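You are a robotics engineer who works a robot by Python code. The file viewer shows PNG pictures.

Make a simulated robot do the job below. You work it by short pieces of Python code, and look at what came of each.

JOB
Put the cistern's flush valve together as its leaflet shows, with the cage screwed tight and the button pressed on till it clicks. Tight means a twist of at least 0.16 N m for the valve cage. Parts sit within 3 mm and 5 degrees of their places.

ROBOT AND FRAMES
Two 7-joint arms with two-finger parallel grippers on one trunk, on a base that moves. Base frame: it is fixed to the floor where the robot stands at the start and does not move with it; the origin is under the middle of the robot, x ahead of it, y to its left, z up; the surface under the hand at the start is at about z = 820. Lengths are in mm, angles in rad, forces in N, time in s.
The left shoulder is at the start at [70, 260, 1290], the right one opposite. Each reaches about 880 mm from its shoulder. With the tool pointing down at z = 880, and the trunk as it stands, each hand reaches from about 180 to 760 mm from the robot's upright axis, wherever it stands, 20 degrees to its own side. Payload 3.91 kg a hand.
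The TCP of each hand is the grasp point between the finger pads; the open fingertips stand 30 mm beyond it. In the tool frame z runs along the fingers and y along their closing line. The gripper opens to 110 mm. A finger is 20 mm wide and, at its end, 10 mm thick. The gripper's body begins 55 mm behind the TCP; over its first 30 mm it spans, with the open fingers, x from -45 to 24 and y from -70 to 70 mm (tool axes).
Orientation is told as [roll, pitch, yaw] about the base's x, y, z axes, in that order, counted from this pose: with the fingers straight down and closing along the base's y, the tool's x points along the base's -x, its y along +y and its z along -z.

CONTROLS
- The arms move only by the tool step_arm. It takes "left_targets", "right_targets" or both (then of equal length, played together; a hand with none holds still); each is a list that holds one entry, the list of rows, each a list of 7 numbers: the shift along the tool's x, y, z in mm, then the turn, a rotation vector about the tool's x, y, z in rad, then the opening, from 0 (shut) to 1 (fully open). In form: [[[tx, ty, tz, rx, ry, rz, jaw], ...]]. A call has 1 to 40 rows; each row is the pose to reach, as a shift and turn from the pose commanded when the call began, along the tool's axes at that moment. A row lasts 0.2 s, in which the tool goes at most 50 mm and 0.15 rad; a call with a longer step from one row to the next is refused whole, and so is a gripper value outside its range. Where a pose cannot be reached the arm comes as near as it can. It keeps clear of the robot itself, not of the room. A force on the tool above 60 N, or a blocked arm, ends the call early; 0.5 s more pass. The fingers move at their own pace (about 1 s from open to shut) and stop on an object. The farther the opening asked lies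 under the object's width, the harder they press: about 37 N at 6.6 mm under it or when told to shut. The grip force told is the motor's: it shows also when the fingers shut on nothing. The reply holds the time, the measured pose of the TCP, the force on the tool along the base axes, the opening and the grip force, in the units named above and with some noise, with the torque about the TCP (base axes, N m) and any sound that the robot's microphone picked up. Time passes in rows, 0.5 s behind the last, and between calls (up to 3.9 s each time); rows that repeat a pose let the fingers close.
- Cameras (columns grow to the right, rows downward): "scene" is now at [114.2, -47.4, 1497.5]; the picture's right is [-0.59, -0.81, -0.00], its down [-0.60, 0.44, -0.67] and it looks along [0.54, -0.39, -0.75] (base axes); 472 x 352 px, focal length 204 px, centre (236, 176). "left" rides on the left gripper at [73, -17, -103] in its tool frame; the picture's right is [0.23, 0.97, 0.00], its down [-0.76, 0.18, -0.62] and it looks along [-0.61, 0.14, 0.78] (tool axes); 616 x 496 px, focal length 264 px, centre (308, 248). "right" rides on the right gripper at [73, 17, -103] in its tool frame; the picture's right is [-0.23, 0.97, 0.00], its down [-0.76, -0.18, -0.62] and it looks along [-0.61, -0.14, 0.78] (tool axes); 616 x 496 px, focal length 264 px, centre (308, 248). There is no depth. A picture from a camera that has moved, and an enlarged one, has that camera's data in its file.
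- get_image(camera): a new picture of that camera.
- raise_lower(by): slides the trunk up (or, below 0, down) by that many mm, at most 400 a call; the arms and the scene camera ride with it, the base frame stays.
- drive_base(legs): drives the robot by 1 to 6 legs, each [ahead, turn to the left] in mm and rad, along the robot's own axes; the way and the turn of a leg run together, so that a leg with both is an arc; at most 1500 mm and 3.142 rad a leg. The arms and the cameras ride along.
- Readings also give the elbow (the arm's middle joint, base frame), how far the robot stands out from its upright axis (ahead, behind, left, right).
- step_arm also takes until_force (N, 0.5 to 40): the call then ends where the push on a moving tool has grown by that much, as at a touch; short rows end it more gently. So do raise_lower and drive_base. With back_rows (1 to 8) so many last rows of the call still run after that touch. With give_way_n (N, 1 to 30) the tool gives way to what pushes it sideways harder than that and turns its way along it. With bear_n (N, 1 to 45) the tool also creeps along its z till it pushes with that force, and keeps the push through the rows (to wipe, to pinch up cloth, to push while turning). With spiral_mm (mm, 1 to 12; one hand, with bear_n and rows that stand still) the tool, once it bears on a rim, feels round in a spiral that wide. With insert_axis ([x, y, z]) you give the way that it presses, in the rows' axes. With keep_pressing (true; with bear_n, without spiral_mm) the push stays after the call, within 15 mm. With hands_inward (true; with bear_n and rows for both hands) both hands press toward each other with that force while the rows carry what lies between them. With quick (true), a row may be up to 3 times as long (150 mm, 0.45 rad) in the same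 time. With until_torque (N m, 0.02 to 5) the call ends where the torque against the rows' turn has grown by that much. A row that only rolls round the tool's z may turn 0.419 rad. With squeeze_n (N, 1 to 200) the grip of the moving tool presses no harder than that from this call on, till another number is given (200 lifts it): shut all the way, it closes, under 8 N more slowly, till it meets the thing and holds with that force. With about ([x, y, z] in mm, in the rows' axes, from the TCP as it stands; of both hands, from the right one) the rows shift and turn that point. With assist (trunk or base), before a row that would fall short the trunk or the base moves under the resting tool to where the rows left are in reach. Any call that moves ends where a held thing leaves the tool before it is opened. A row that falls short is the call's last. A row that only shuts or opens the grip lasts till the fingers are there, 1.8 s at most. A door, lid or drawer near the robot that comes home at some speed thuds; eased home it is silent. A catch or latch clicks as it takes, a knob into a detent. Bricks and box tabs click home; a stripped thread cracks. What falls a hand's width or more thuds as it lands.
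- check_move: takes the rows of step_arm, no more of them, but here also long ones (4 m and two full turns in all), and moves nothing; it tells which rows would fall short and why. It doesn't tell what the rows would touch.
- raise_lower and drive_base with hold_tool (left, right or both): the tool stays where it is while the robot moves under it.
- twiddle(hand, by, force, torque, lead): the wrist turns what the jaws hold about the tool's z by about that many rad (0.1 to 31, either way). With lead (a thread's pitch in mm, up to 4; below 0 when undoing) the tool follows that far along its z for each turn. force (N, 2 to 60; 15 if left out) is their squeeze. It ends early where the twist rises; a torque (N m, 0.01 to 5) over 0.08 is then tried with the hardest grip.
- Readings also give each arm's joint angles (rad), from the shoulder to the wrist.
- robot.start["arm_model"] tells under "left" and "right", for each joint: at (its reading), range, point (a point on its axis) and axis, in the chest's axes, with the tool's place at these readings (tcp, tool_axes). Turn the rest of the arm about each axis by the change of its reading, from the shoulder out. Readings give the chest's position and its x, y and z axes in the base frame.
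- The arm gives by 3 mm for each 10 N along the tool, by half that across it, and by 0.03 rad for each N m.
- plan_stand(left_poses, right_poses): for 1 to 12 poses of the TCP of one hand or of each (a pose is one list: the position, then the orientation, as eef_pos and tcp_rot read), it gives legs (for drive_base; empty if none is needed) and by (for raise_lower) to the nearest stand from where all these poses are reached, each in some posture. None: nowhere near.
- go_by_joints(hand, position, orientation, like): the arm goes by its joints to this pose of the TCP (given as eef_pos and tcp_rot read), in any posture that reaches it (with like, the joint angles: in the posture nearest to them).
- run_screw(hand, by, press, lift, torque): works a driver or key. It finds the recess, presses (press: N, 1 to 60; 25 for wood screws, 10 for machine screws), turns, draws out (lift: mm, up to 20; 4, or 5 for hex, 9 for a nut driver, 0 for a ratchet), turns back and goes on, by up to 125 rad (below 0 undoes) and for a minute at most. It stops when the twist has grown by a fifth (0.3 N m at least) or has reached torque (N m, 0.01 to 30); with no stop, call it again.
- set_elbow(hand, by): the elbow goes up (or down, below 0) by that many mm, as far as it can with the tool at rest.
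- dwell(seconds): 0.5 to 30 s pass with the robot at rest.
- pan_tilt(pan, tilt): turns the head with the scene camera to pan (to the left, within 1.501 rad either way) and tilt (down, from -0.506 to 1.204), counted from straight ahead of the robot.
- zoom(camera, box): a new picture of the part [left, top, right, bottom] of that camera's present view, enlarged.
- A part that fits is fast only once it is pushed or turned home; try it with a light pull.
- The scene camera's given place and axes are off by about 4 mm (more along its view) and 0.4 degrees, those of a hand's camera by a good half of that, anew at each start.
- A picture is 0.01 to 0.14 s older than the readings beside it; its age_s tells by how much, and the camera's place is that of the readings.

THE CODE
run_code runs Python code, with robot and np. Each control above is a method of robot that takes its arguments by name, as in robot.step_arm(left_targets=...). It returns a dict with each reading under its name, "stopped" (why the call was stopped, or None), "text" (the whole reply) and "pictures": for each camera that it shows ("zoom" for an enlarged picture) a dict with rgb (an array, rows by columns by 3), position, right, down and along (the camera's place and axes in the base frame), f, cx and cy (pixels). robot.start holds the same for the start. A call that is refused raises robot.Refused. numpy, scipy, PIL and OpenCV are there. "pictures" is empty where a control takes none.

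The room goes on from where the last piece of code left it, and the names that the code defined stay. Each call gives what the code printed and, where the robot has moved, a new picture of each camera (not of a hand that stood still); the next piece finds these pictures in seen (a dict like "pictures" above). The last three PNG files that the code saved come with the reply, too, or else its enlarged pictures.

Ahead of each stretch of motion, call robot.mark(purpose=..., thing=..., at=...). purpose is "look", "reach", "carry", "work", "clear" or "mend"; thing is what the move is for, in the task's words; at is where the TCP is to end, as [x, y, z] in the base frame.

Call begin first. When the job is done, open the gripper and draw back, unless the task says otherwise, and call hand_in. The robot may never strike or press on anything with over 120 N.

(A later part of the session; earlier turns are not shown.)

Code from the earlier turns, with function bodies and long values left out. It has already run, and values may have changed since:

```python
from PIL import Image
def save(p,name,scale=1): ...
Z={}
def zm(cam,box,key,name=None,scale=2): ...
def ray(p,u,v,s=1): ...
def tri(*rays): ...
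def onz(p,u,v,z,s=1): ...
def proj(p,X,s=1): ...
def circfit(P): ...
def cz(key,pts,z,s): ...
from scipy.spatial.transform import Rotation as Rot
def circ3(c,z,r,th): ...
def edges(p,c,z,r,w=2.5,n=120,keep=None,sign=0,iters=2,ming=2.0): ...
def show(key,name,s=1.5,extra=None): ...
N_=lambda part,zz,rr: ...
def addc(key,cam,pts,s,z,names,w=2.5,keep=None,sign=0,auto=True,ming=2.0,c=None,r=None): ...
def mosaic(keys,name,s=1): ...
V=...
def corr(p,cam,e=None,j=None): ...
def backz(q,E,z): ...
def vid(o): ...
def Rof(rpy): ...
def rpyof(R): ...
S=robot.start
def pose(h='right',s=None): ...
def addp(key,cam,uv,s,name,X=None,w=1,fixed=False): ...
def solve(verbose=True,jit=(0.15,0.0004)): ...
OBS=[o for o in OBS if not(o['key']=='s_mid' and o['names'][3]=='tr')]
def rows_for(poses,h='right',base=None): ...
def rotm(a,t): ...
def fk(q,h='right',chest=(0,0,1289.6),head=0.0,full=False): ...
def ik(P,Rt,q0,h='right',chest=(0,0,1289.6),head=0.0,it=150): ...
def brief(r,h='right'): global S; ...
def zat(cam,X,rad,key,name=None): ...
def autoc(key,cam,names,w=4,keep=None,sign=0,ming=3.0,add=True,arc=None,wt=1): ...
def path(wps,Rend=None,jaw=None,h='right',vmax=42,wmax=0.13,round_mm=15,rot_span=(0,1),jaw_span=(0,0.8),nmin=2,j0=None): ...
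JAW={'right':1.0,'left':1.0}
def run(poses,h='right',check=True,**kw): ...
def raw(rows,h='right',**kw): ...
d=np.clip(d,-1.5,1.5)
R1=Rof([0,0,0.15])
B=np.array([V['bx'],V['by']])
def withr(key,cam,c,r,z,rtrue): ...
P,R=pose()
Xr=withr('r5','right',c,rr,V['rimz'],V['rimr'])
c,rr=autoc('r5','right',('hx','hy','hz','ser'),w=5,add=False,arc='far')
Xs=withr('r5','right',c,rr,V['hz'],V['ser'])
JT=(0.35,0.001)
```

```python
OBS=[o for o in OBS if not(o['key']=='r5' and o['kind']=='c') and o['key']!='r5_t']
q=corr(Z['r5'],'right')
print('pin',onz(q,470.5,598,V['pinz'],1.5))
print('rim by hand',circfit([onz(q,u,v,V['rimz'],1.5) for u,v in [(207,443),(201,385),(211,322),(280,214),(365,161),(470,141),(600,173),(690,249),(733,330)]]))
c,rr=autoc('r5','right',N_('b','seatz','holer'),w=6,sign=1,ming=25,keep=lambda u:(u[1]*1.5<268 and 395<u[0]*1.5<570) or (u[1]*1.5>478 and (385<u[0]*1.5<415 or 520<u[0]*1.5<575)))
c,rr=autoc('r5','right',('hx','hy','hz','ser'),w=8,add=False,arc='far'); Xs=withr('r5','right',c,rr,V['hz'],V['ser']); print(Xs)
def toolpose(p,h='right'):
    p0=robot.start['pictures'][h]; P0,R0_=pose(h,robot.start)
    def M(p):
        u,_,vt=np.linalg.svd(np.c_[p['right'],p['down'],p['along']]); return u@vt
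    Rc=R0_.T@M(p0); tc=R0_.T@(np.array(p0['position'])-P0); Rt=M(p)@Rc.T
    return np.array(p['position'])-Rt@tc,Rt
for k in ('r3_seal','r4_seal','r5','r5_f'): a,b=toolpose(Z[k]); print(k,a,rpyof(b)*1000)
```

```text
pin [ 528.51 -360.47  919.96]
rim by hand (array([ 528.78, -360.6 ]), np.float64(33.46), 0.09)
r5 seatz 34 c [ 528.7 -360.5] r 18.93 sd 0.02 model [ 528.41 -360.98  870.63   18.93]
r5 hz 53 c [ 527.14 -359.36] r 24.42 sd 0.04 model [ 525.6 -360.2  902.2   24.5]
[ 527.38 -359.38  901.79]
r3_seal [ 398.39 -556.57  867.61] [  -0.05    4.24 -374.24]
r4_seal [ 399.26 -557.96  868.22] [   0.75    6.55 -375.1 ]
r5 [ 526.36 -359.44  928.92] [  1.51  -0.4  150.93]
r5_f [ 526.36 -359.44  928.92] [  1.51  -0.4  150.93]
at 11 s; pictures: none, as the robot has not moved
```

```python
P,R=pose()
r=run(path([P+np.array([1.4,-1.1,-16.2])],R,0,nmin=4),until_force=4)
p=zat('right',[*B,V['rimz']],48,'r6','a.png')
P,R=toolpose(p); V.update(hx=P[0]+1,hy=P[1],hz=P[2]-27)
c,rr=autoc('r6','right',('hx','hy','hz','ser'),w=8,add=False,arc='far'); Xs=withr('r6','right',c,rr,V['hz'],V['ser']); print(Xs)
print(proj(corr(p,'right'),[V['bx'],V['by'],V['pinz']],1.5))
```

```text
t 12.3 stop: None | pos [528.1, -362.0, 913.5] [0.001, -0.003, 0.15] F [0.8, 0.2, 0.1] T [0.03, 0.02, 0.04] open 48.5 9.7
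    {"right joints allow a turn about the tool's z of": [0.698, -5.411]}
r6 hz 26 c [ 531.4  -361.97] r 24.32 sd 0.14 model [ 530.6  -361.88  886.71   24.5 ]
[ 531.97 -362.02  885.76]
[[467.66 650.23]]
at 12 s; pictures: scene, right, a.png
```

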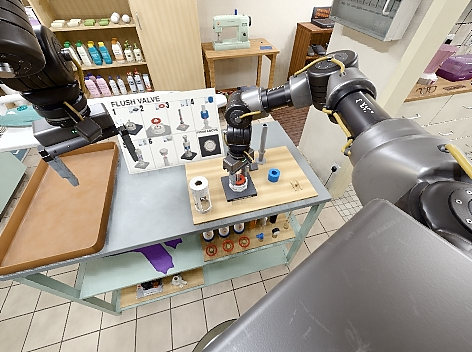

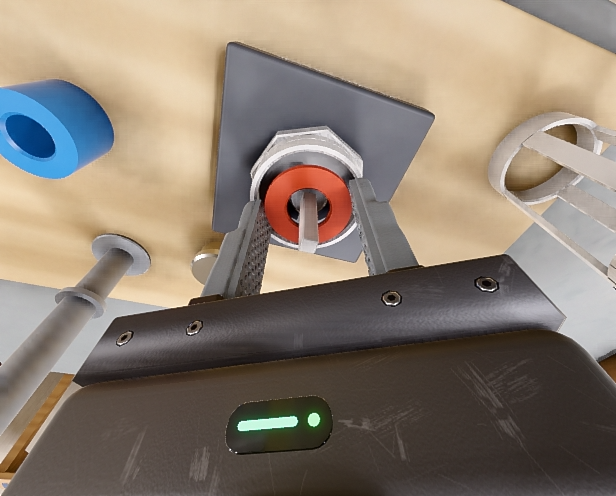

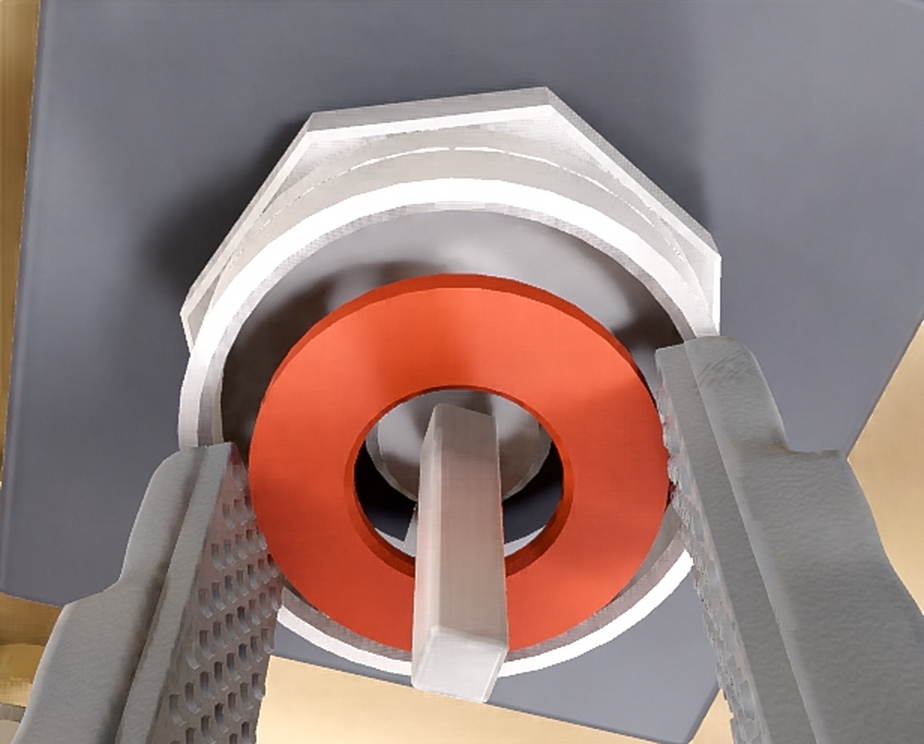

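```python
q=corr(Z['r6'],'right')
print('pin',onz(q,460,666,V['pinz'],1.5))
def fitc(key,cam,pts,z,s=1.5,**kw):
    q=corr(Z[key],cam); c,r,sd=circfit([onz(q,u,v,z,s) for u,v in pts]); print(' hand',c,r,sd,end='')
    E,c,r,sd=edges(q,c,z,r,**kw); print(' auto',len(E),c,r,sd); return E,c,r
E1,c1,r1=fitc('r6','right',[(179,430),(195,345),(290,222),(450,178),(600,216),(700,320),(690,568),(600,647),(520,674),(400,673),(300,635)],V['rimz'],w=2,sign=-1,ming=10)
E2,c2,r2=fitc('r6','right',[(248,480),(455,288),(670,470),(400,649),(520,648),(600,610),(320,610)],886.7,w=2,ming=5)
print(withr('r6','right',c1,r1,V['rimz'],V['rimr']),withr('r6','right',c2,r2,886.7,V['ser']))
show('r6','a.png',extra=np.r_[E1,E2])
```

```text
pin [ 530.28 -361.86  919.96]
 hand [ 530.27 -362.19] 33.61 0.36 auto 73 [ 530.23 -361.93] 33.73 0.05
 hand [ 530.41 -361.89] 24.64 0.06 auto 94 [ 530.44 -361.93] 24.64 0.05
[ 529.84 -361.9   881.18] [ 529.99 -361.89  887.45]
at 12 s; pictures: a.png
```

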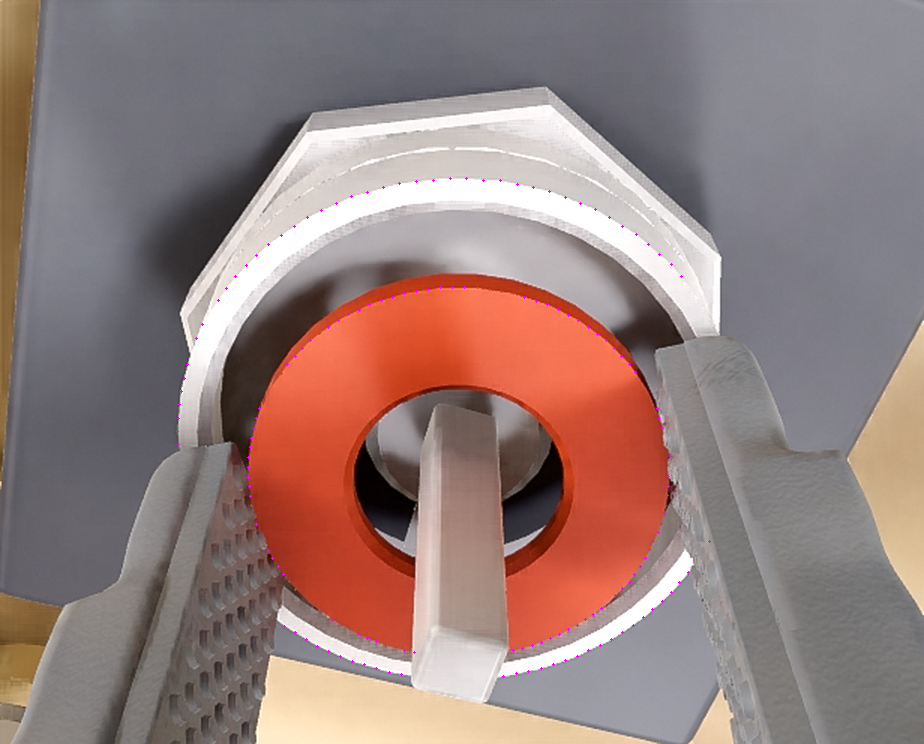

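```python
OBS.append(dict(key='r6',cam='right',E=E1,names=N_('b','rimz','rimr'),kind='c',w=2))
robot.mark(purpose='clear',thing='seal',at=[528,-361,912])
r=raw([[0,0,1.0,0,0,0,0],[0,0,1.0,0,0,0,58/110]])
p=zat('right',[*B,V['rimz']],44,'r7','a.png')
zat('scene',[*B,V['rimz']+8],50,'tmp','b.png')
```

```text
t 13.0 stop: None | pos [528.3, -361.9, 913.3] [0.001, -0.003, 0.15] F [0.1, 0.4, 3.0] T [-0.01, 0.02, 0.03] open 58.6 0.0
    {"right joints allow a turn about the tool's z of": [0.698, -5.411]}
at 13 s; pictures: scene, right, a.png, b.png
```

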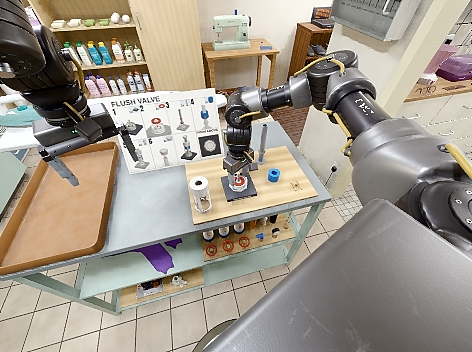

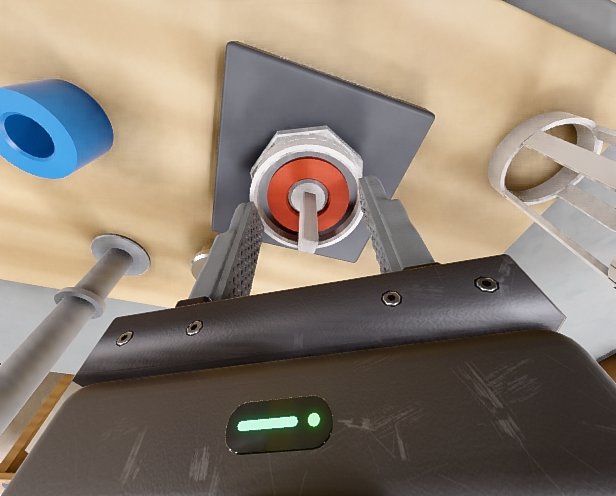

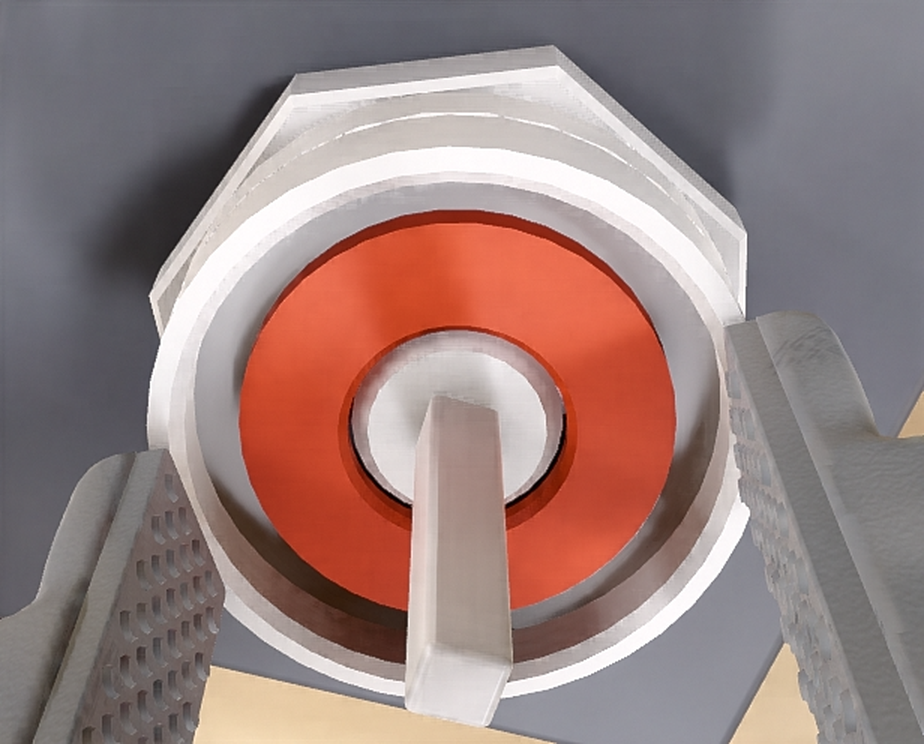

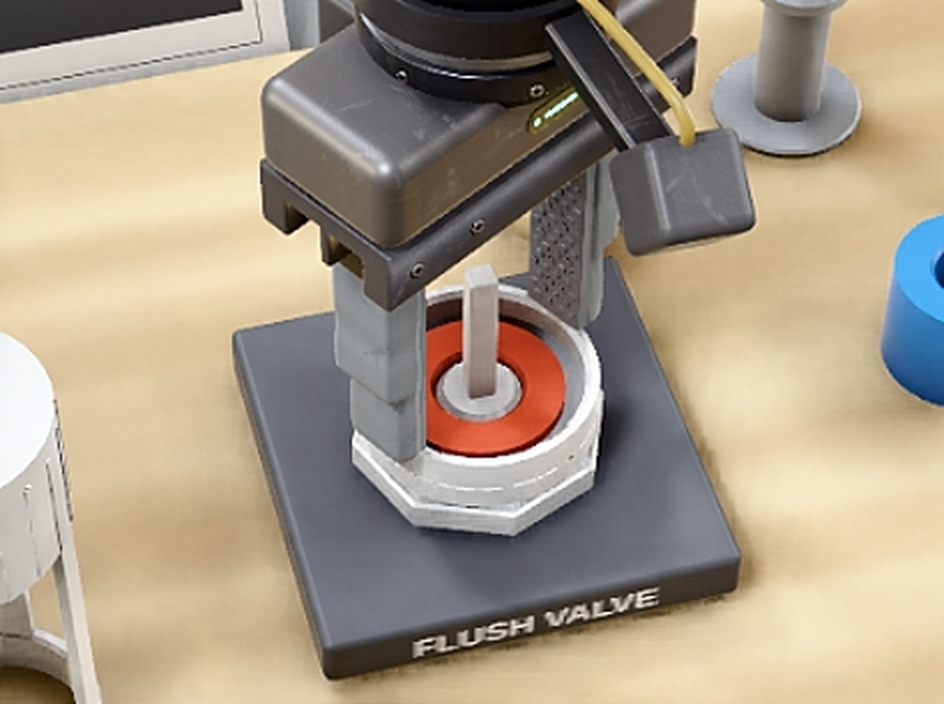

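```python
E1,c1,r1=fitc('r7','right',[(148,420),(165,325),(260,204),(450,146),(620,187),(730,290),(740,525),(620,660),(520,693),(390,692),(260,640)],V['rimz'],w=2,sign=-1,ming=10)
E2,c2,r2=fitc('r7','right',[(239,420),(450,222),(676,410),(390,606),(530,603)],V['seatz']+4,w=2,ming=5)
print(withr('r7','right',c1,r1,V['rimz'],V['rimr']),withr('r7','right',c2,r2,V['seatz']+4,V['ser']))
OBS.append(dict(key='r7',cam='right',E=E1,names=N_('b','rimz','rimr'),kind='c',w=2))
def meanpose(h='right'):
    global S
    p=robot.get_image(camera=h)['pictures'][h]; a,Ra=toolpose(p,h); b,Rb=pose(h)
    S=dict(S); S[h+'_eef_pos']=(a+b)/2
meanpose()
T=np.array([V['tx'],V['ty']])
robot.mark(purpose='reach',thing='tube',at=[*map(float,T),1005])
r=run(path([[*B,965],[560,-430,1068],[*T,1072],[*T,1005]],R1,48/110,vmax=42,round_mm=12,jaw_span=(0.2,0.6)))
p=zat('right',[*T,1000],45,'r8','a.png'); zat('right',[*T,835],45,'r8_f','b.png')
```

```text
hand [ 529.96 -362.06] 33.7 0.23 auto 83 [ 530.19 -361.86] 33.74 0.04
 hand [ 530.33 -361.88] 24.59 0.06 auto 105 [ 530.47 -361.87] 24.62 0.05
[ 529.77 -361.83  881.22] [ 530.09 -361.84  875.34]
t 15.7 stop: None | pos [595.0, -536.6, 1001.6] [0.001, -0.002, 0.154] F [0.7, 0.3, -0.3] T [-0.01, 0.02, 0.01] open 49.3 0.0
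    {"right joints allow a turn about the tool's z of": [1.396, -4.712]}
at 16 s; pictures: scene, right, a.png, b.png
```

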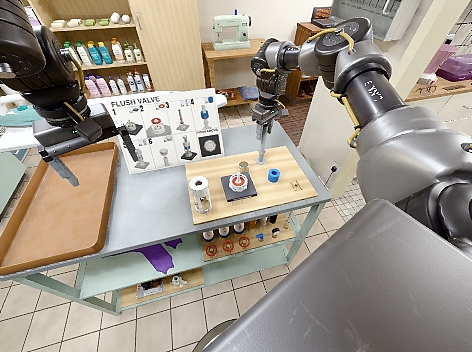

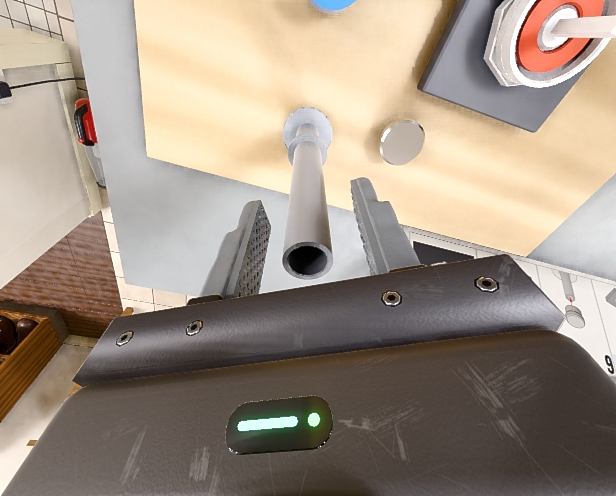

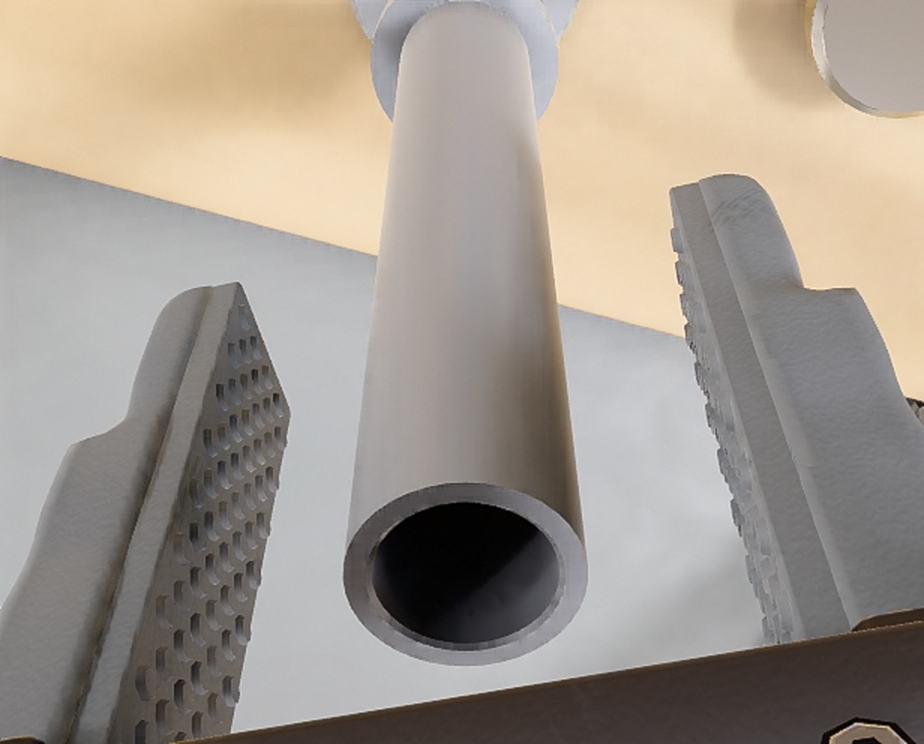

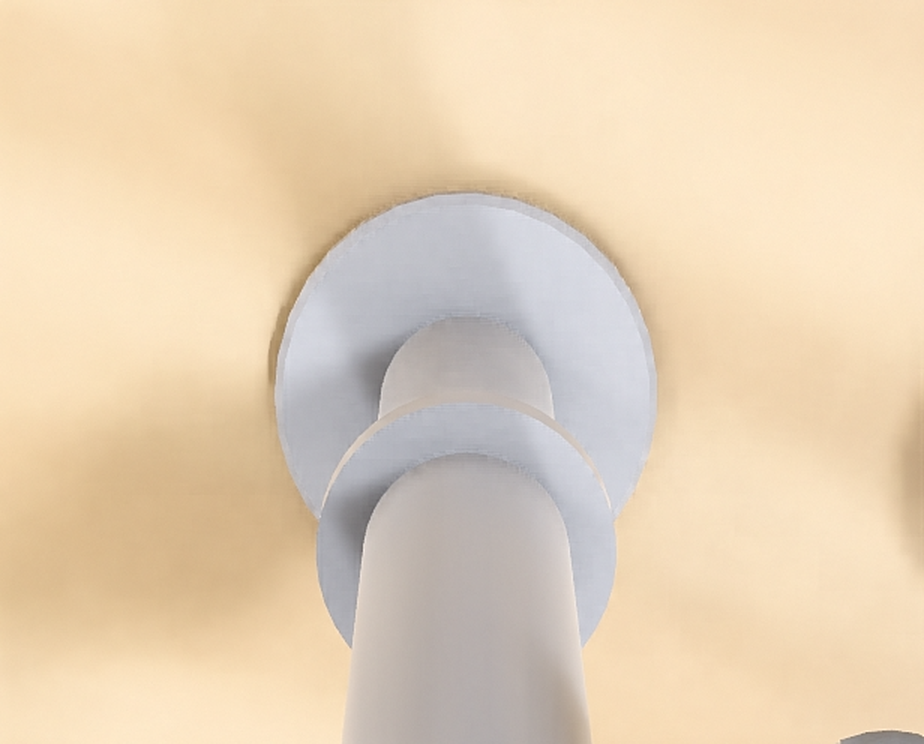

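```python
E1,c1,r1=fitc('r8','right',[(343,578),(465,482),(587,578),(465,665)],V['tz'],w=2,ming=5)
OBS.append(dict(key='r8',cam='right',E=E1,names=N_('t','tz','tr'),kind='c',w=1))
E2,c2,r2=fitc('r8_f','right',[(276,400),(465,192),(657,400),(318,518),(617,518)],V['tfz'],w=2,ming=5)
OBS.append(dict(key='r8_f',cam='right',E=E2,names=N_('t','tfz','tfr'),kind='c',w=1))
P,R=toolpose(Z['r8']); tt=R.T@(withr('r8','right',c1,r1,V['tz'],V['tr'])-P); print('top',tt,'foot',R.T@(withr('r8_f','right',c2,r2,V['tfz'],V['tfr'])-P))
zat('right',[V['ux'],V['uy'],V['uz']-5],30,'r8_u','a.png')
zat('right',[*B,V['rimz']],42,'r8_b'); autoc('r8_b','right',N_('b','rimz','rimr'),w=6,sign=-1,ming=10,wt=2); show('r8_b','b.png')
JT=(0.7,0.001); solve(jit=JT)
```

```text
hand [ 593.44 -536.29] 10.89 0.01 auto 117 [ 593.55 -536.24] 10.94 0.02
 hand [ 593.86 -536.36] 24.37 0.06 auto 80 [ 593.99 -536.48] 24.41 0.05
top [ -0.24  -0.36 -17.71] foot [  0.32  -0.62 169.34]
r8_b rimz 63 c [ 527.69 -361.48] r 33.4 sd 0.06 model [ 528.41 -360.98  880.47   33.55]
sex=399.09(0.5) sey=-557.78(0.4) sez=841.94(1.1) ser=24.46(0.1) bx=528.19(0.5) by=-361.14(0.3) rimz=880.94(1.0) rimr=33.50(0.1) seatz=871.11(1.0) holer=18.90(0.0) fx=483.57(0.5) fy=-509.89(0.3) fz=866.90(1.1) fr=23.45(0.0) z0=831.00(1.1) tx=594.59(0.7) ty=-536.56(0.4) tz=1020.55(0.8) tr=11.02(0.0) tri=8.36(0.0) tfz=833.90(1.1) tfr=24.45(0.1) cx=531.65(0.7) cy=-202.42(0.6) cz=971.86(0.9) cr=29.20(0.1) cfr=29.18(0.1) pinz=920.43(1.1) ux=604.81(0.7) uy=-447.85(0.4) uz=853.09(1.1) ur=18.90(0.1)
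scene [-1.54  3.72 16.  ] [-0.66 -0.31 -2.89  3.54] sd [1.25 0.98 2.86 1.2  1.63 1.68 3.32]
left [ 0.42 -0.9   3.45] [ 0.44 -3.64  0.03  0.64] sd [1.02 0.93 1.08 1.43 1.56 1.69 2.07]
right [-0.11  0.9  -1.  ] [-1.87  0.39  2.53  0.36] sd [0.39 0.45 0.82 0.72 1.24 1.5  1.06]
cost 116.0 [('s_mid', 'fz', 0.15), ('r_tube', 'tz', 0.17), ('r_tube', 'tz', 0.16), ('s_mid', 'tz', 0.22), ('r_f1', 'fin0Z', 0.95), ('r_f1', 'fin1Z', 4.15), ('r_f2', 'fin2Z', 4.37), ('r_f2', 'fin3Z', 3.32), ('r_base', 'pinz', 0.37), ('s_base', 'pinz', 0.63), ('s_mid', 'uz', 0.2), ('r5', 'pinz', 0.78)]
at 16 s; pictures: a.png, b.png
```

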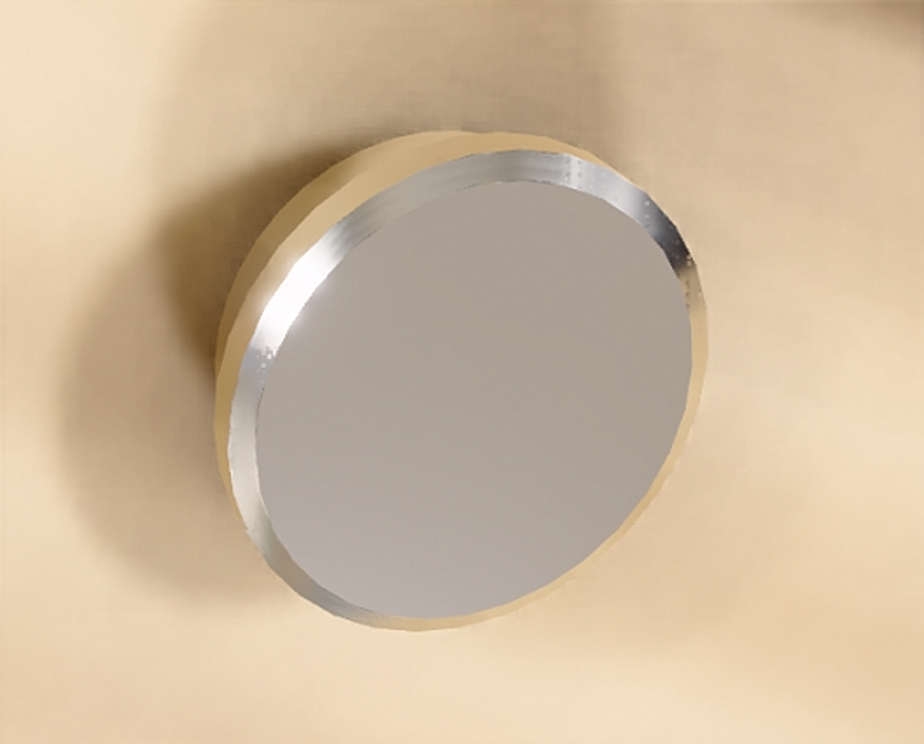

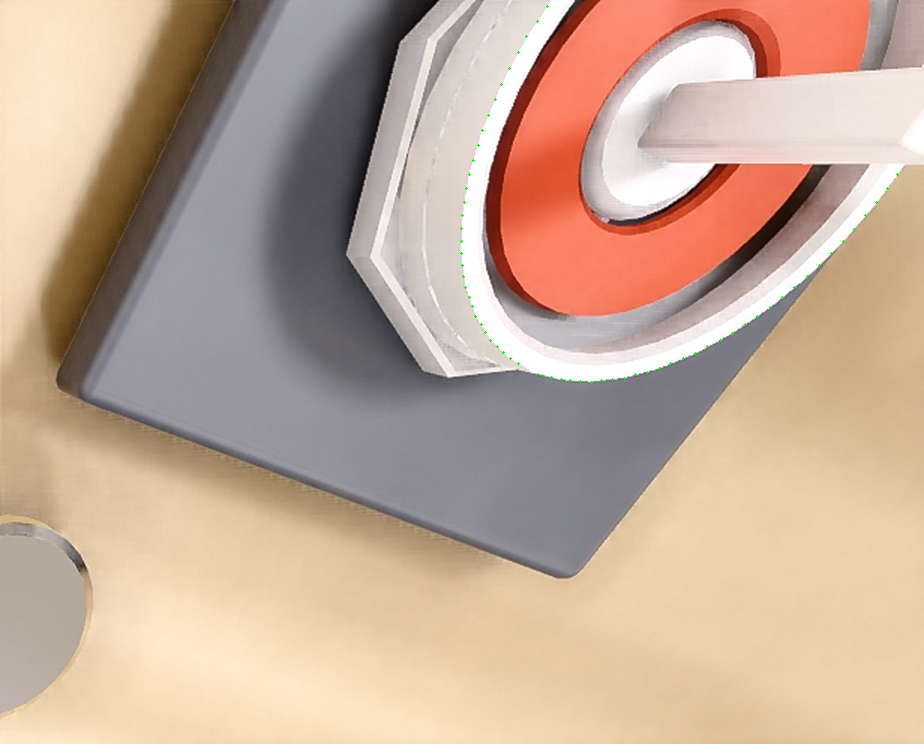

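```python
E,c,rr=fitc('r8_u','right',[(257,430),(330,272),(520,182),(692,345),(600,545),(420,617)],V['uz'],w=2,ming=5)
OBS.append(dict(key='r8_u',cam='right',E=E,names=N_('u','uz','ur'),kind='c',w=1))
r=raw([[0,0,0,0,0,0,0]],squeeze_n=20)
assert 18<r['right_opening']<24
meanpose(); P,R=pose(); B=np.array([V['bx'],V['by']]); z_tube_pick=P[2]
robot.mark(purpose='carry',thing='tube',at=[*map(float,B),float(P[2]+44)])
r=run(path([P+[0,0,45],[560,-450,P[2]+104],[*B,P[2]+104]],R,0,vmax=36,round_mm=12))
zat('right',[*B,915],52,'r9','a.png'); zat('scene',[*B,915],60,'s9','b.png')
```

```text
hand [ 603.95 -447.97] 18.82 0.02 auto 100 [ 604.03 -447.96] 18.86 0.04
t 17.8 stop: None | pos [594.9, -537.0, 1001.4] [0.003, -0.002, 0.154] F [-0.2, 0.1, 0.6] T [-0.02, 0.0, 0.0] open 21.0 18.2
    {'left_mean force': [-0.02, 0.16, -0.09], 'right_mean force': [-0.18, 0.17, 0.08], "right joints allow a turn about the tool's z of": [1.396, -4.712]}
t 20.1 stop: None | pos [528.2, -358.6, 1105.6] [0.001, -0.002, 0.154] F [-0.1, 0.3, -0.7] T [0.02, -0.03, -0.05] open 21.0 18.1
    {"right joints allow a turn about the tool's z of": [0.524, -5.411]}
at 20 s; pictures: scene, right, a.png, b.png
```

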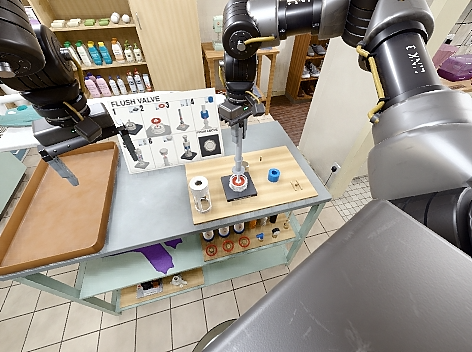

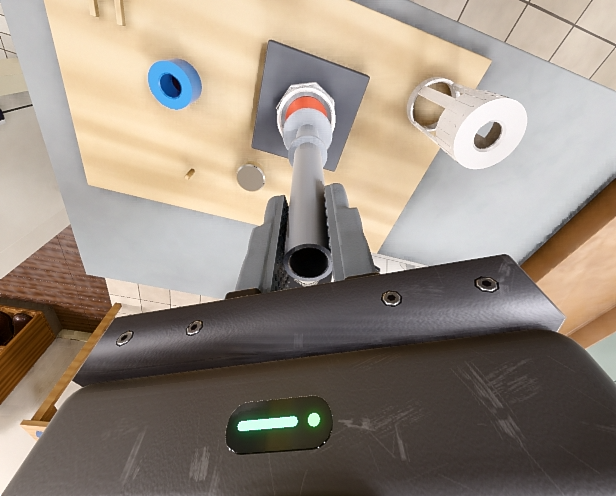

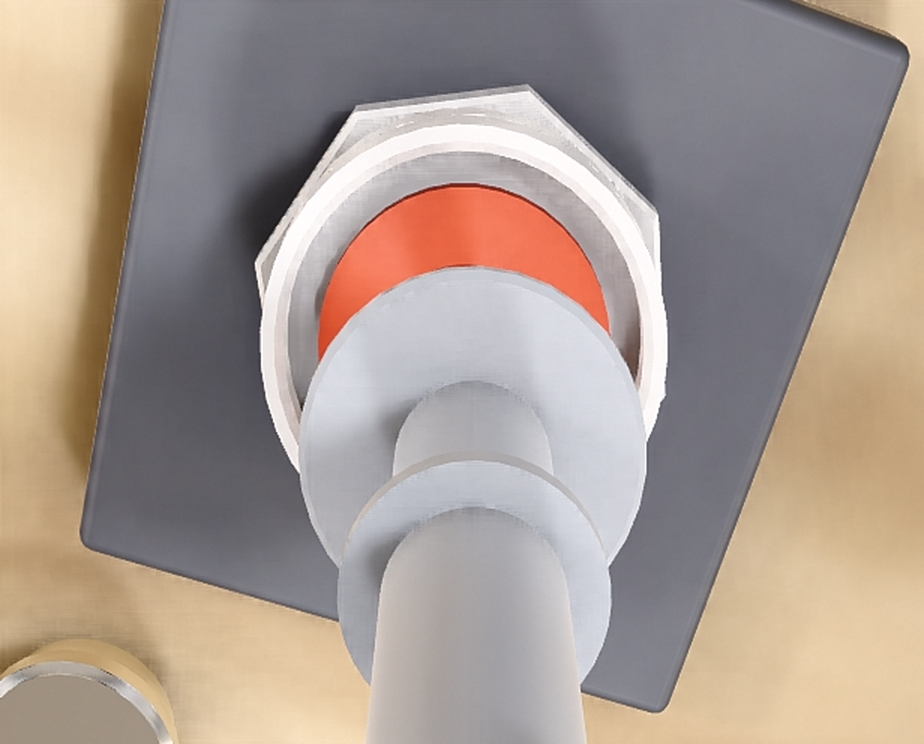

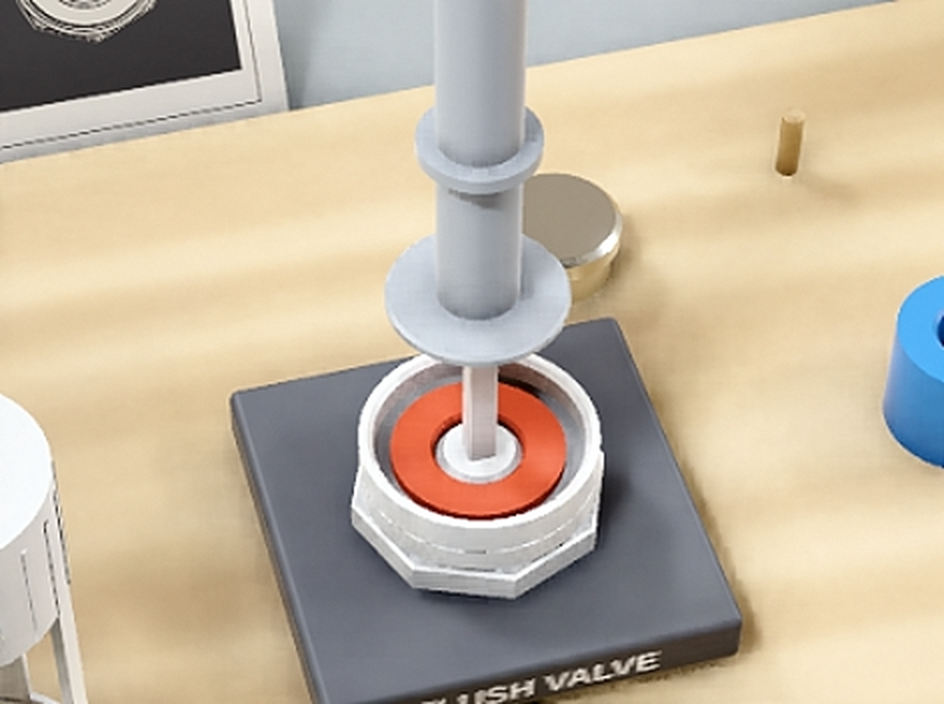

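```python
P,R=toolpose(Z['r9']); print(P)
E1,c1,r1=fitc('r9','right',[(260,340),(275,255),(350,159),(465,124),(590,166),(660,285),(650,435),(297,468)],V['rimz'],w=2,sign=-1,ming=6)
zf=P[2]-169.3
E2,c2,r2=fitc('r9','right',[(299,455),(470,265),(646,450),(338,568),(610,565)],zf,w=2,ming=5)
Xb=withr('r9','right',c1,r1,V['rimz'],V['rimr']); Xf=withr('r9','right',c2,r2,zf,V['tfr']); print(Xb,Xf,Xb-Xf,c1-c2)
OBS.append(dict(key='r9',cam='right',E=E1,names=N_('b','rimz','rimr'),kind='c',w=2))
E3,c3,r3=fitc('s9','scene',[(357,440),(603,440),(480,537),(400,368),(560,368)],V['rimz'],s=2,w=2,sign=-1,ming=10)
E4,c4,r4=fitc('s9','scene',[(385,295),(572,295),(478,365),(425,238),(530,238)],zf-1,s=2,w=1.5,ming=10); print(c3-c4)
zat('right',[V['cx'],V['cy'],V['cz']],36,'r9_c'); autoc('r9_c','right',N_('c','cz','cr'),w=7,sign=-1); show('r9_c','a.png')
zat('right',[V['fx'],V['fy'],V['fz']],32,'r9_f'); autoc('r9_f','right',N_('f','fz','fr'),w=7); show('r9_f','b.png')
dxy=(c1-c2)
```

```text
[ 527.57 -360.41 1106.66]
 hand [ 527.89 -361.54] 33.51 0.19 auto 70 [ 528.24 -361.61] 33.48 0.05
 hand [ 528.28 -360.34] 24.61 0.17 auto 80 [ 528.32 -360.34] 24.59 0.09
[ 528.28 -361.61  880.75] [ 527.9  -360.31  938.88] [  0.38  -1.3  -58.14] [-0.09 -1.27]
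 hand [ 526.62 -360.25] 34.39 0.34 auto 98 [ 528.16 -361.12] 33.56 0.08
 hand [ 529.31 -360.86] 24.8 0.22 auto 80 [ 529.85 -361.  ] 24.59 0.11
[-1.7  -0.12]
r9_c cz 119 c [ 531.88 -202.95] r 29.23 sd 0.04 model [ 531.65 -202.42  971.86   29.2 ]
r9_f fz 118 c [ 483.44 -510.02] r 23.41 sd 0.02 model [ 483.57 -509.89  866.9    23.45]
at 20 s; pictures: a.png, b.png
```

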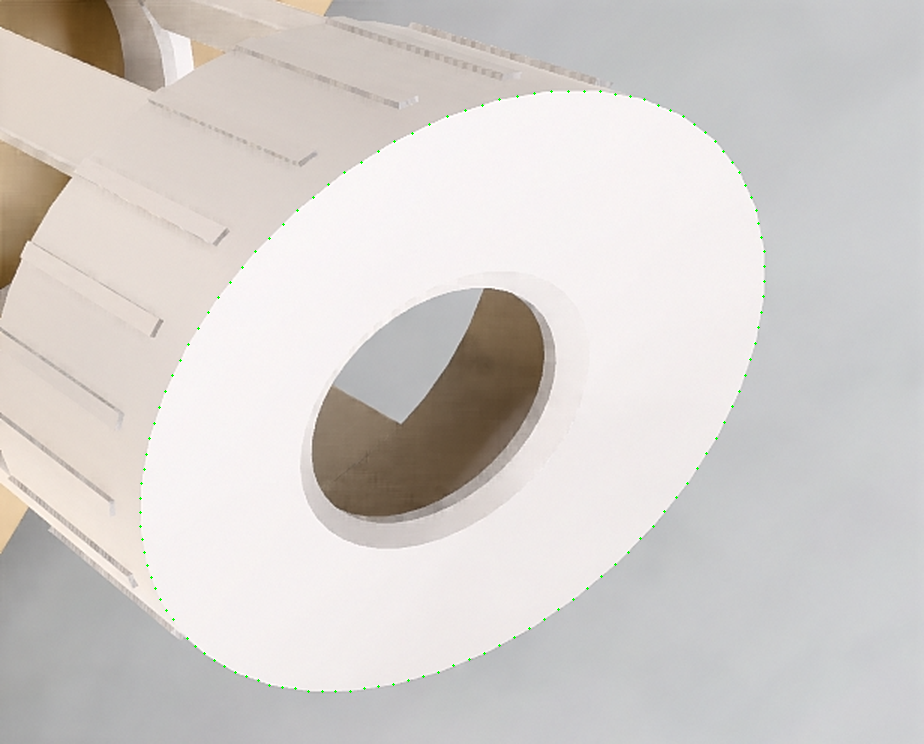

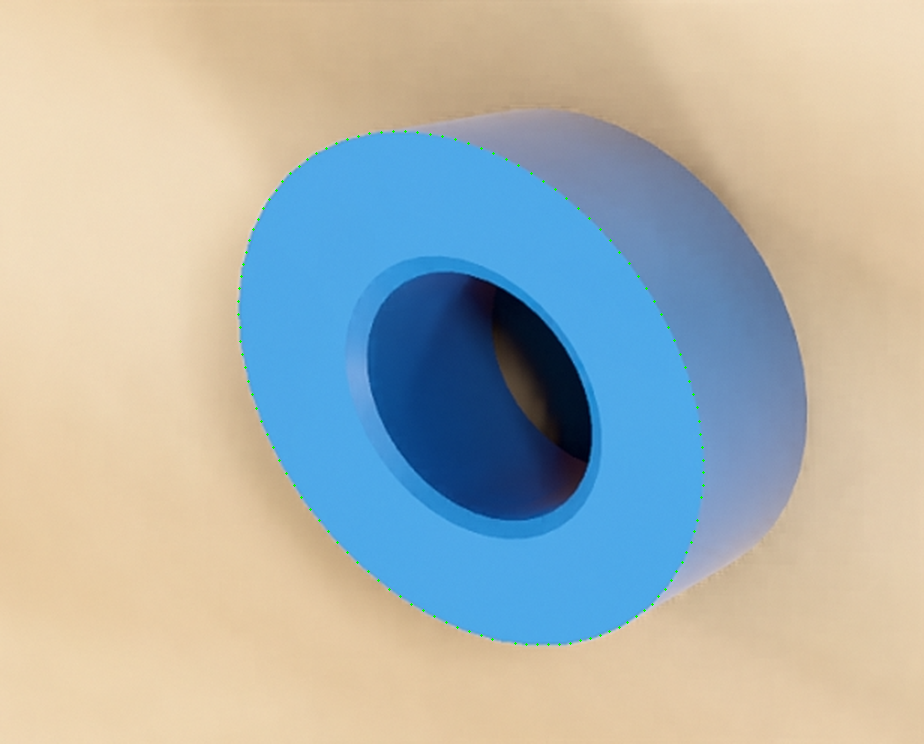

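```python
def line(d,n,lat=None,nl=1,jaw=None,h='right',Rend=None):
    """straight descent d (base axes) in n rows with lateral fix lat done in the first nl rows"""
    P,R=pose(h); lat=np.zeros(3) if lat is None else np.array([lat[0],lat[1],0.]); jaw=JAW[h] if jaw is None else jaw
    rv=np.zeros(3) if Rend is None else Rot.from_matrix(R.T@Rend).as_rotvec()
    return [(P+np.array(d)*(i+1)/n+lat*min(1,(i+1)/nl),R@Rot.from_rotvec(rv*min(1,(i+1)/nl)).as_matrix(),jaw) for i in range(n)]
r=run(line([0,0,-64],16,lat=[-0.2,-1.2],nl=2),until_force=4); print(r['text'][:300]); print(z_tube_pick+44)
zat('right',[*B,880],45,'r10','a.png'); zat('scene',[*B,895],55,'s10','b.png')
```

```text
t 21.9 stop: stopped in row 7 (right hand): the force on the tool changed by as much as was asked; the commanded pose now lies on the row's line, as far along as the tool got | pos [527.7, -361.1, 1089.3] [0.004, 0.002, 0.153] F [1.1, 0.5, 1.0] T [0.03, -0.01, -0.01] open 21.0 17.4
    {"right joints allow a turn about the tool's z of": [0.698, -5.411], 'stopped in row 7 (right hand)': "the force on the tool changed by as much as was asked; the commanded pose now lies on the row's line, as far along as the tool got"}
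t: 21.9
left_eef_pos: [530.6, -6.0, 1185.1]
left_tcp_rot: [0.0, 0.003, -0.001]
left_wrist_force: [-0.5, 0.5, 0.4]
left_wrist_torque: [0.0, -0.04, 0.01]
left_opening: 110.0
left_grasp_force: 0.1
left_joint angles: [2.361, -0.18, -2.374, 1.501, -0.63, 0.833, -2.944]
left_elbow: [346.4, 169.5, 1530.6]

1045.5438739575734
at 22 s; pictures: scene, right, a.png, b.png
```

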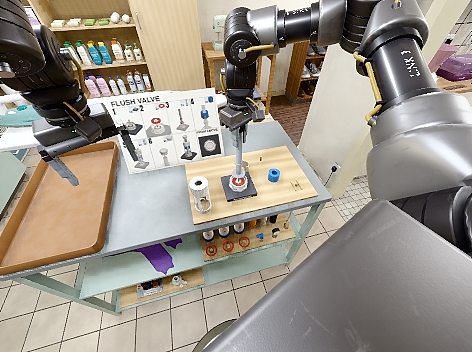

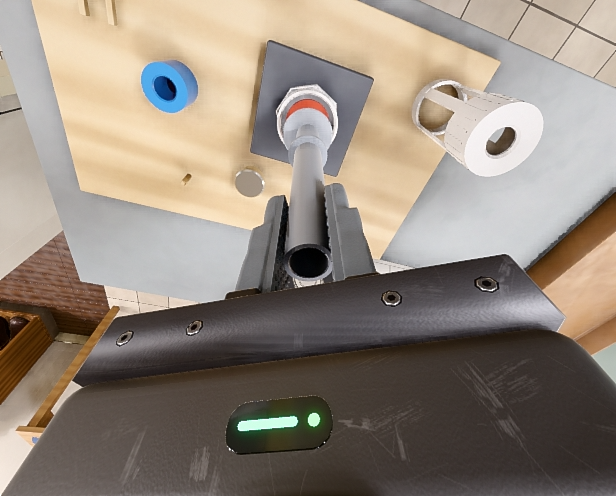

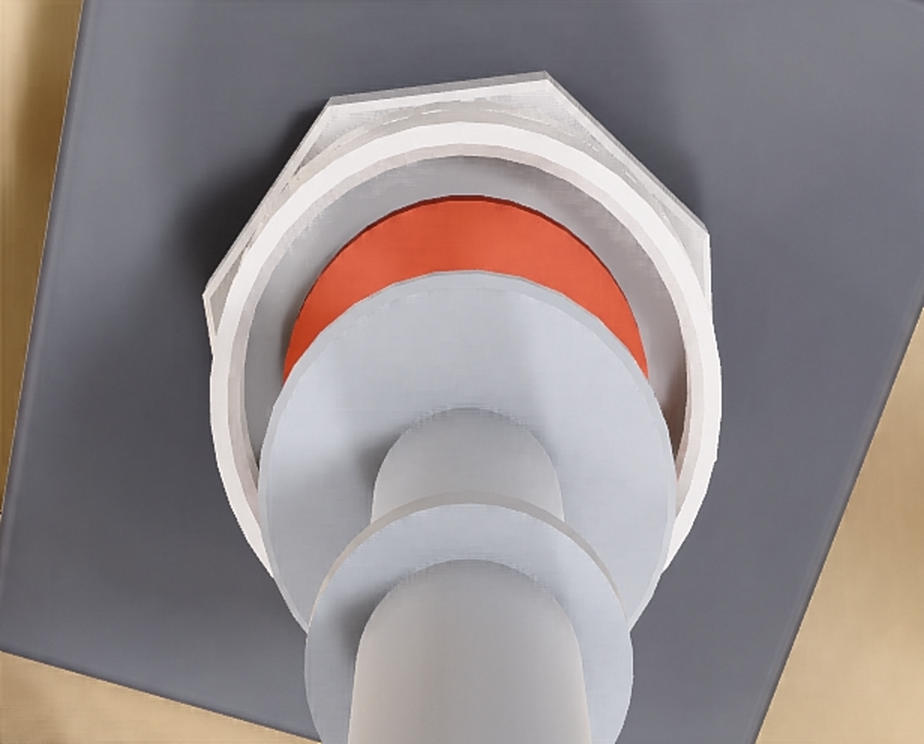

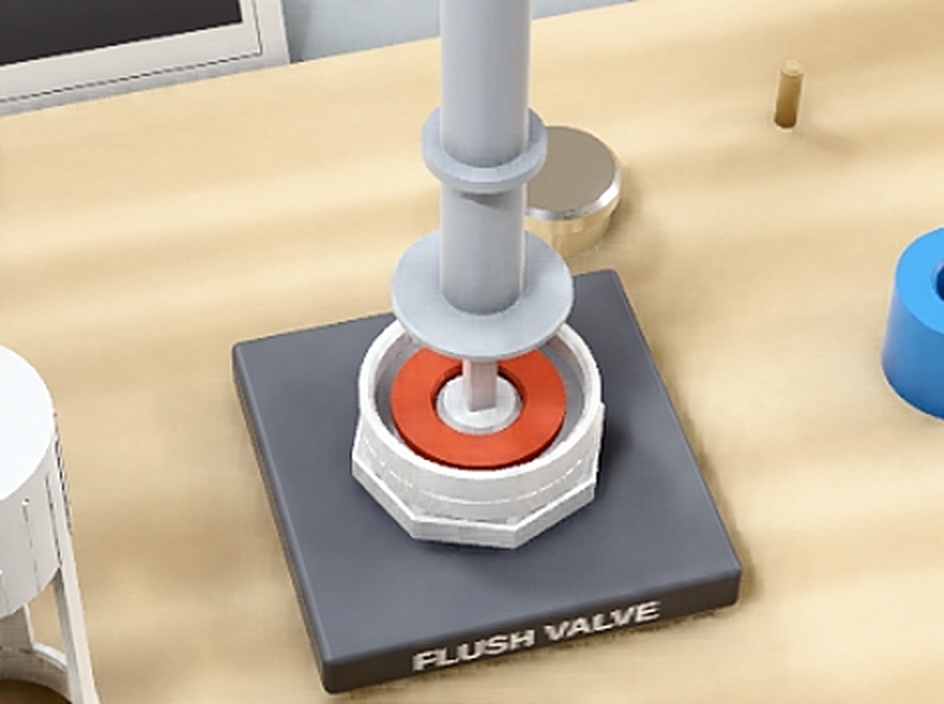

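```python
P,R=toolpose(Z['r10']); print(P)
E1,c1,r1=fitc('r10','right',[(210,400),(228,295),(320,170),(465,121),(620,172),(711,320),(697,550),(270,578)],V['rimz'],w=2,sign=-1,ming=6)
zf=P[2]-169.3
E2,c2,r2=fitc('r10','right',[(257,495),(470,270),(676,495),(308,645),(632,635)],zf,w=2,ming=5)
print(c1-c2,withr('r10','right',c1,r1,V['rimz'],V['rimr']),withr('r10','right',c2,r2,zf,24.55))
E3,c3,r3=fitc('s10','scene',[(357,385),(601,385),(480,487),(385,322),(575,322)],V['rimz'],s=2,w=2,sign=-1,ming=10)
E4,c4,r4=fitc('s10','scene',[(390,290),(575,290),(482,358),(430,234),(535,234)],zf,s=2,w=1.5,ming=10); print(c3-c4)
q=corr(Z['r5'],'right'); C=np.array([onz(q,u,v,V['pinz'],1.5) for u,v in [(443,560),(517,575),(496,637),(424,621)]]); print(C, [(round(np.linalg.norm(C[i]-C[i-1]),2),round(np.arctan2(*(C[i]-C[i-1])[1::-1]),2)) for i in range(4)])
q=corr(Z['r5_c'],'right'); a=onz(q,400-0,(690-496)*1.5,V['z0']+12,1.5); print('bar',a,np.arctan2(a[1]-V['cy'],a[0]-V['cx']))
zm('right',[275,232,342,288],'tmp'); im=np.asarray(Z['tmp']['rgb']).astype(float); Image.fromarray((255*(im/255)**0.45).astype(np.uint8)).save('a.png')
zm('scene',[170,108,200,134],'tmp','b.png')
zm('scene',[120,116,146,138],'tmp','c.png')
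```

```text
[ 528.21 -361.63 1088.63]
 hand [ 529.24 -360.62] 34.09 0.47 auto 51 [ 528.64 -360.96] 33.54 0.08
 hand [ 529.1  -361.26] 24.88 0.25 auto 82 [ 528.63 -361.14] 24.58 0.09
[0.   0.17] [ 528.54 -360.96  881.32] [ 528.54 -361.13  919.66]
 hand [ 527.99 -361.23] 35.16 1.0 auto 11 [ 526.96 -361.46] 34.83 0.05
 hand [ 528.87 -362.34] 24.79 0.07 auto 83 [ 529.23 -362.3 ] 24.57 0.17
[-2.27  0.84]
[[ 523.37 -362.73  920.43]
 [ 525.75 -355.5   920.43]
 [ 533.29 -358.14  920.43]
 [ 530.65 -365.38  920.43]] [(np.float64(7.75), np.float64(2.79)), (np.float64(7.61), np.float64(1.25)), (np.float64(7.99), np.float64(-0.34)), (np.float64(7.71), np.float64(-1.92))]
bar [ 513.07 -218.22  843.  ] -2.436774144058603
at 22 s; pictures: a.png, b.png, c.png
```

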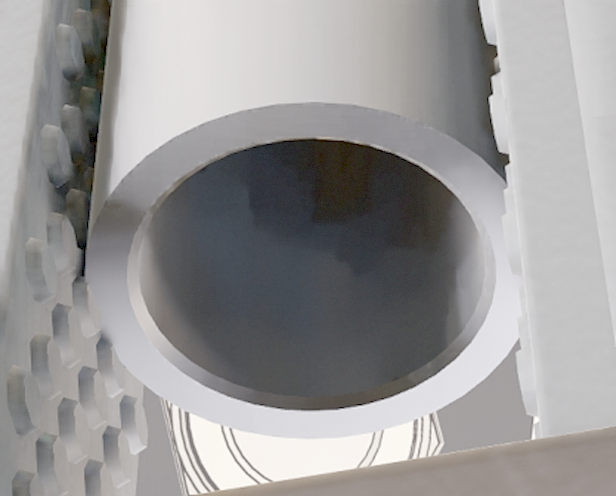

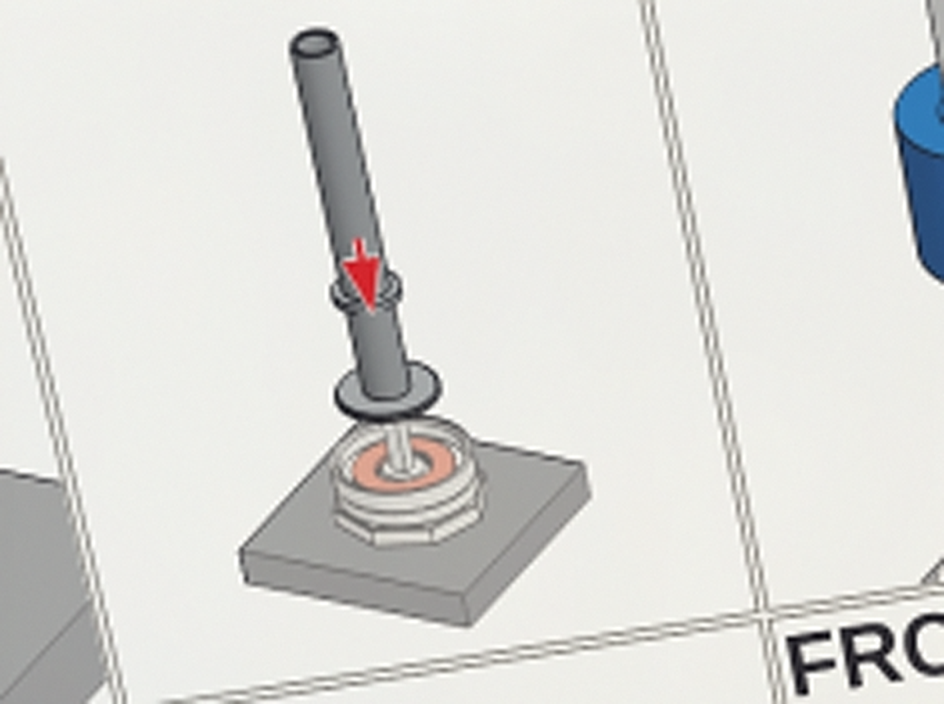

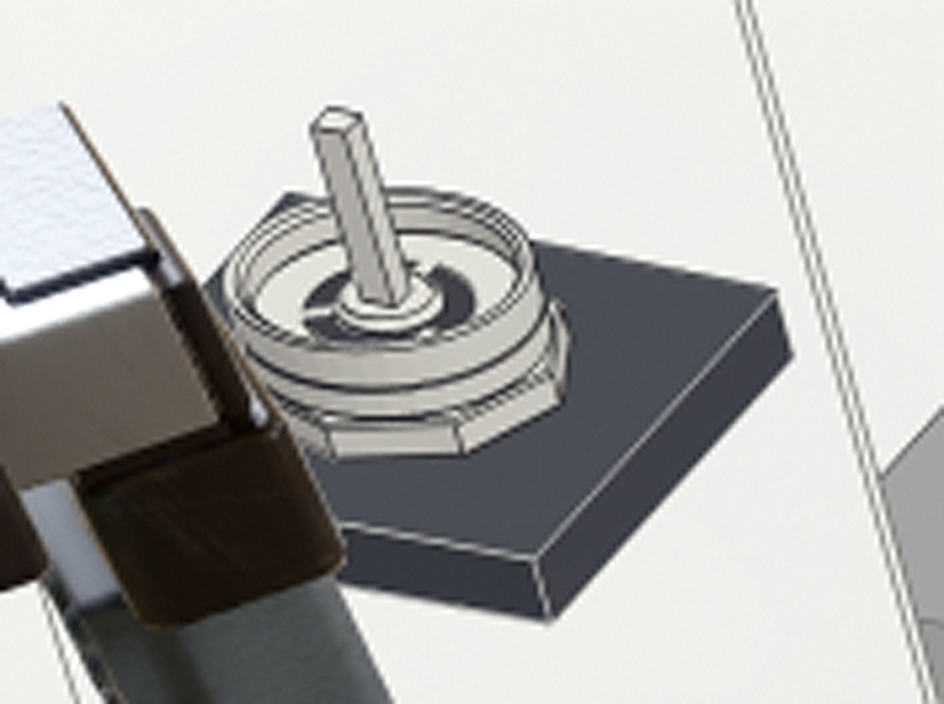

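```python
robot.mark(purpose='work',thing='tube',at=[*map(float,B),1046])
r=raw([[0,0,0,0,0,-0.045*(i+1),0] for i in range(10)],bear_n=4,until_torque=0.1)
```

```text
t 24.3 stop: None | pos [528.2, -360.4, 1088.5] [-0.004, 0.0, 0.603] F [-0.3, 0.3, 2.2] T [-0.07, 0.02, 0.01] open 21.0 18.1
    {"right joints allow a turn about the tool's z of": [1.047, -4.887]}
at 24 s; pictures: scene, right
```

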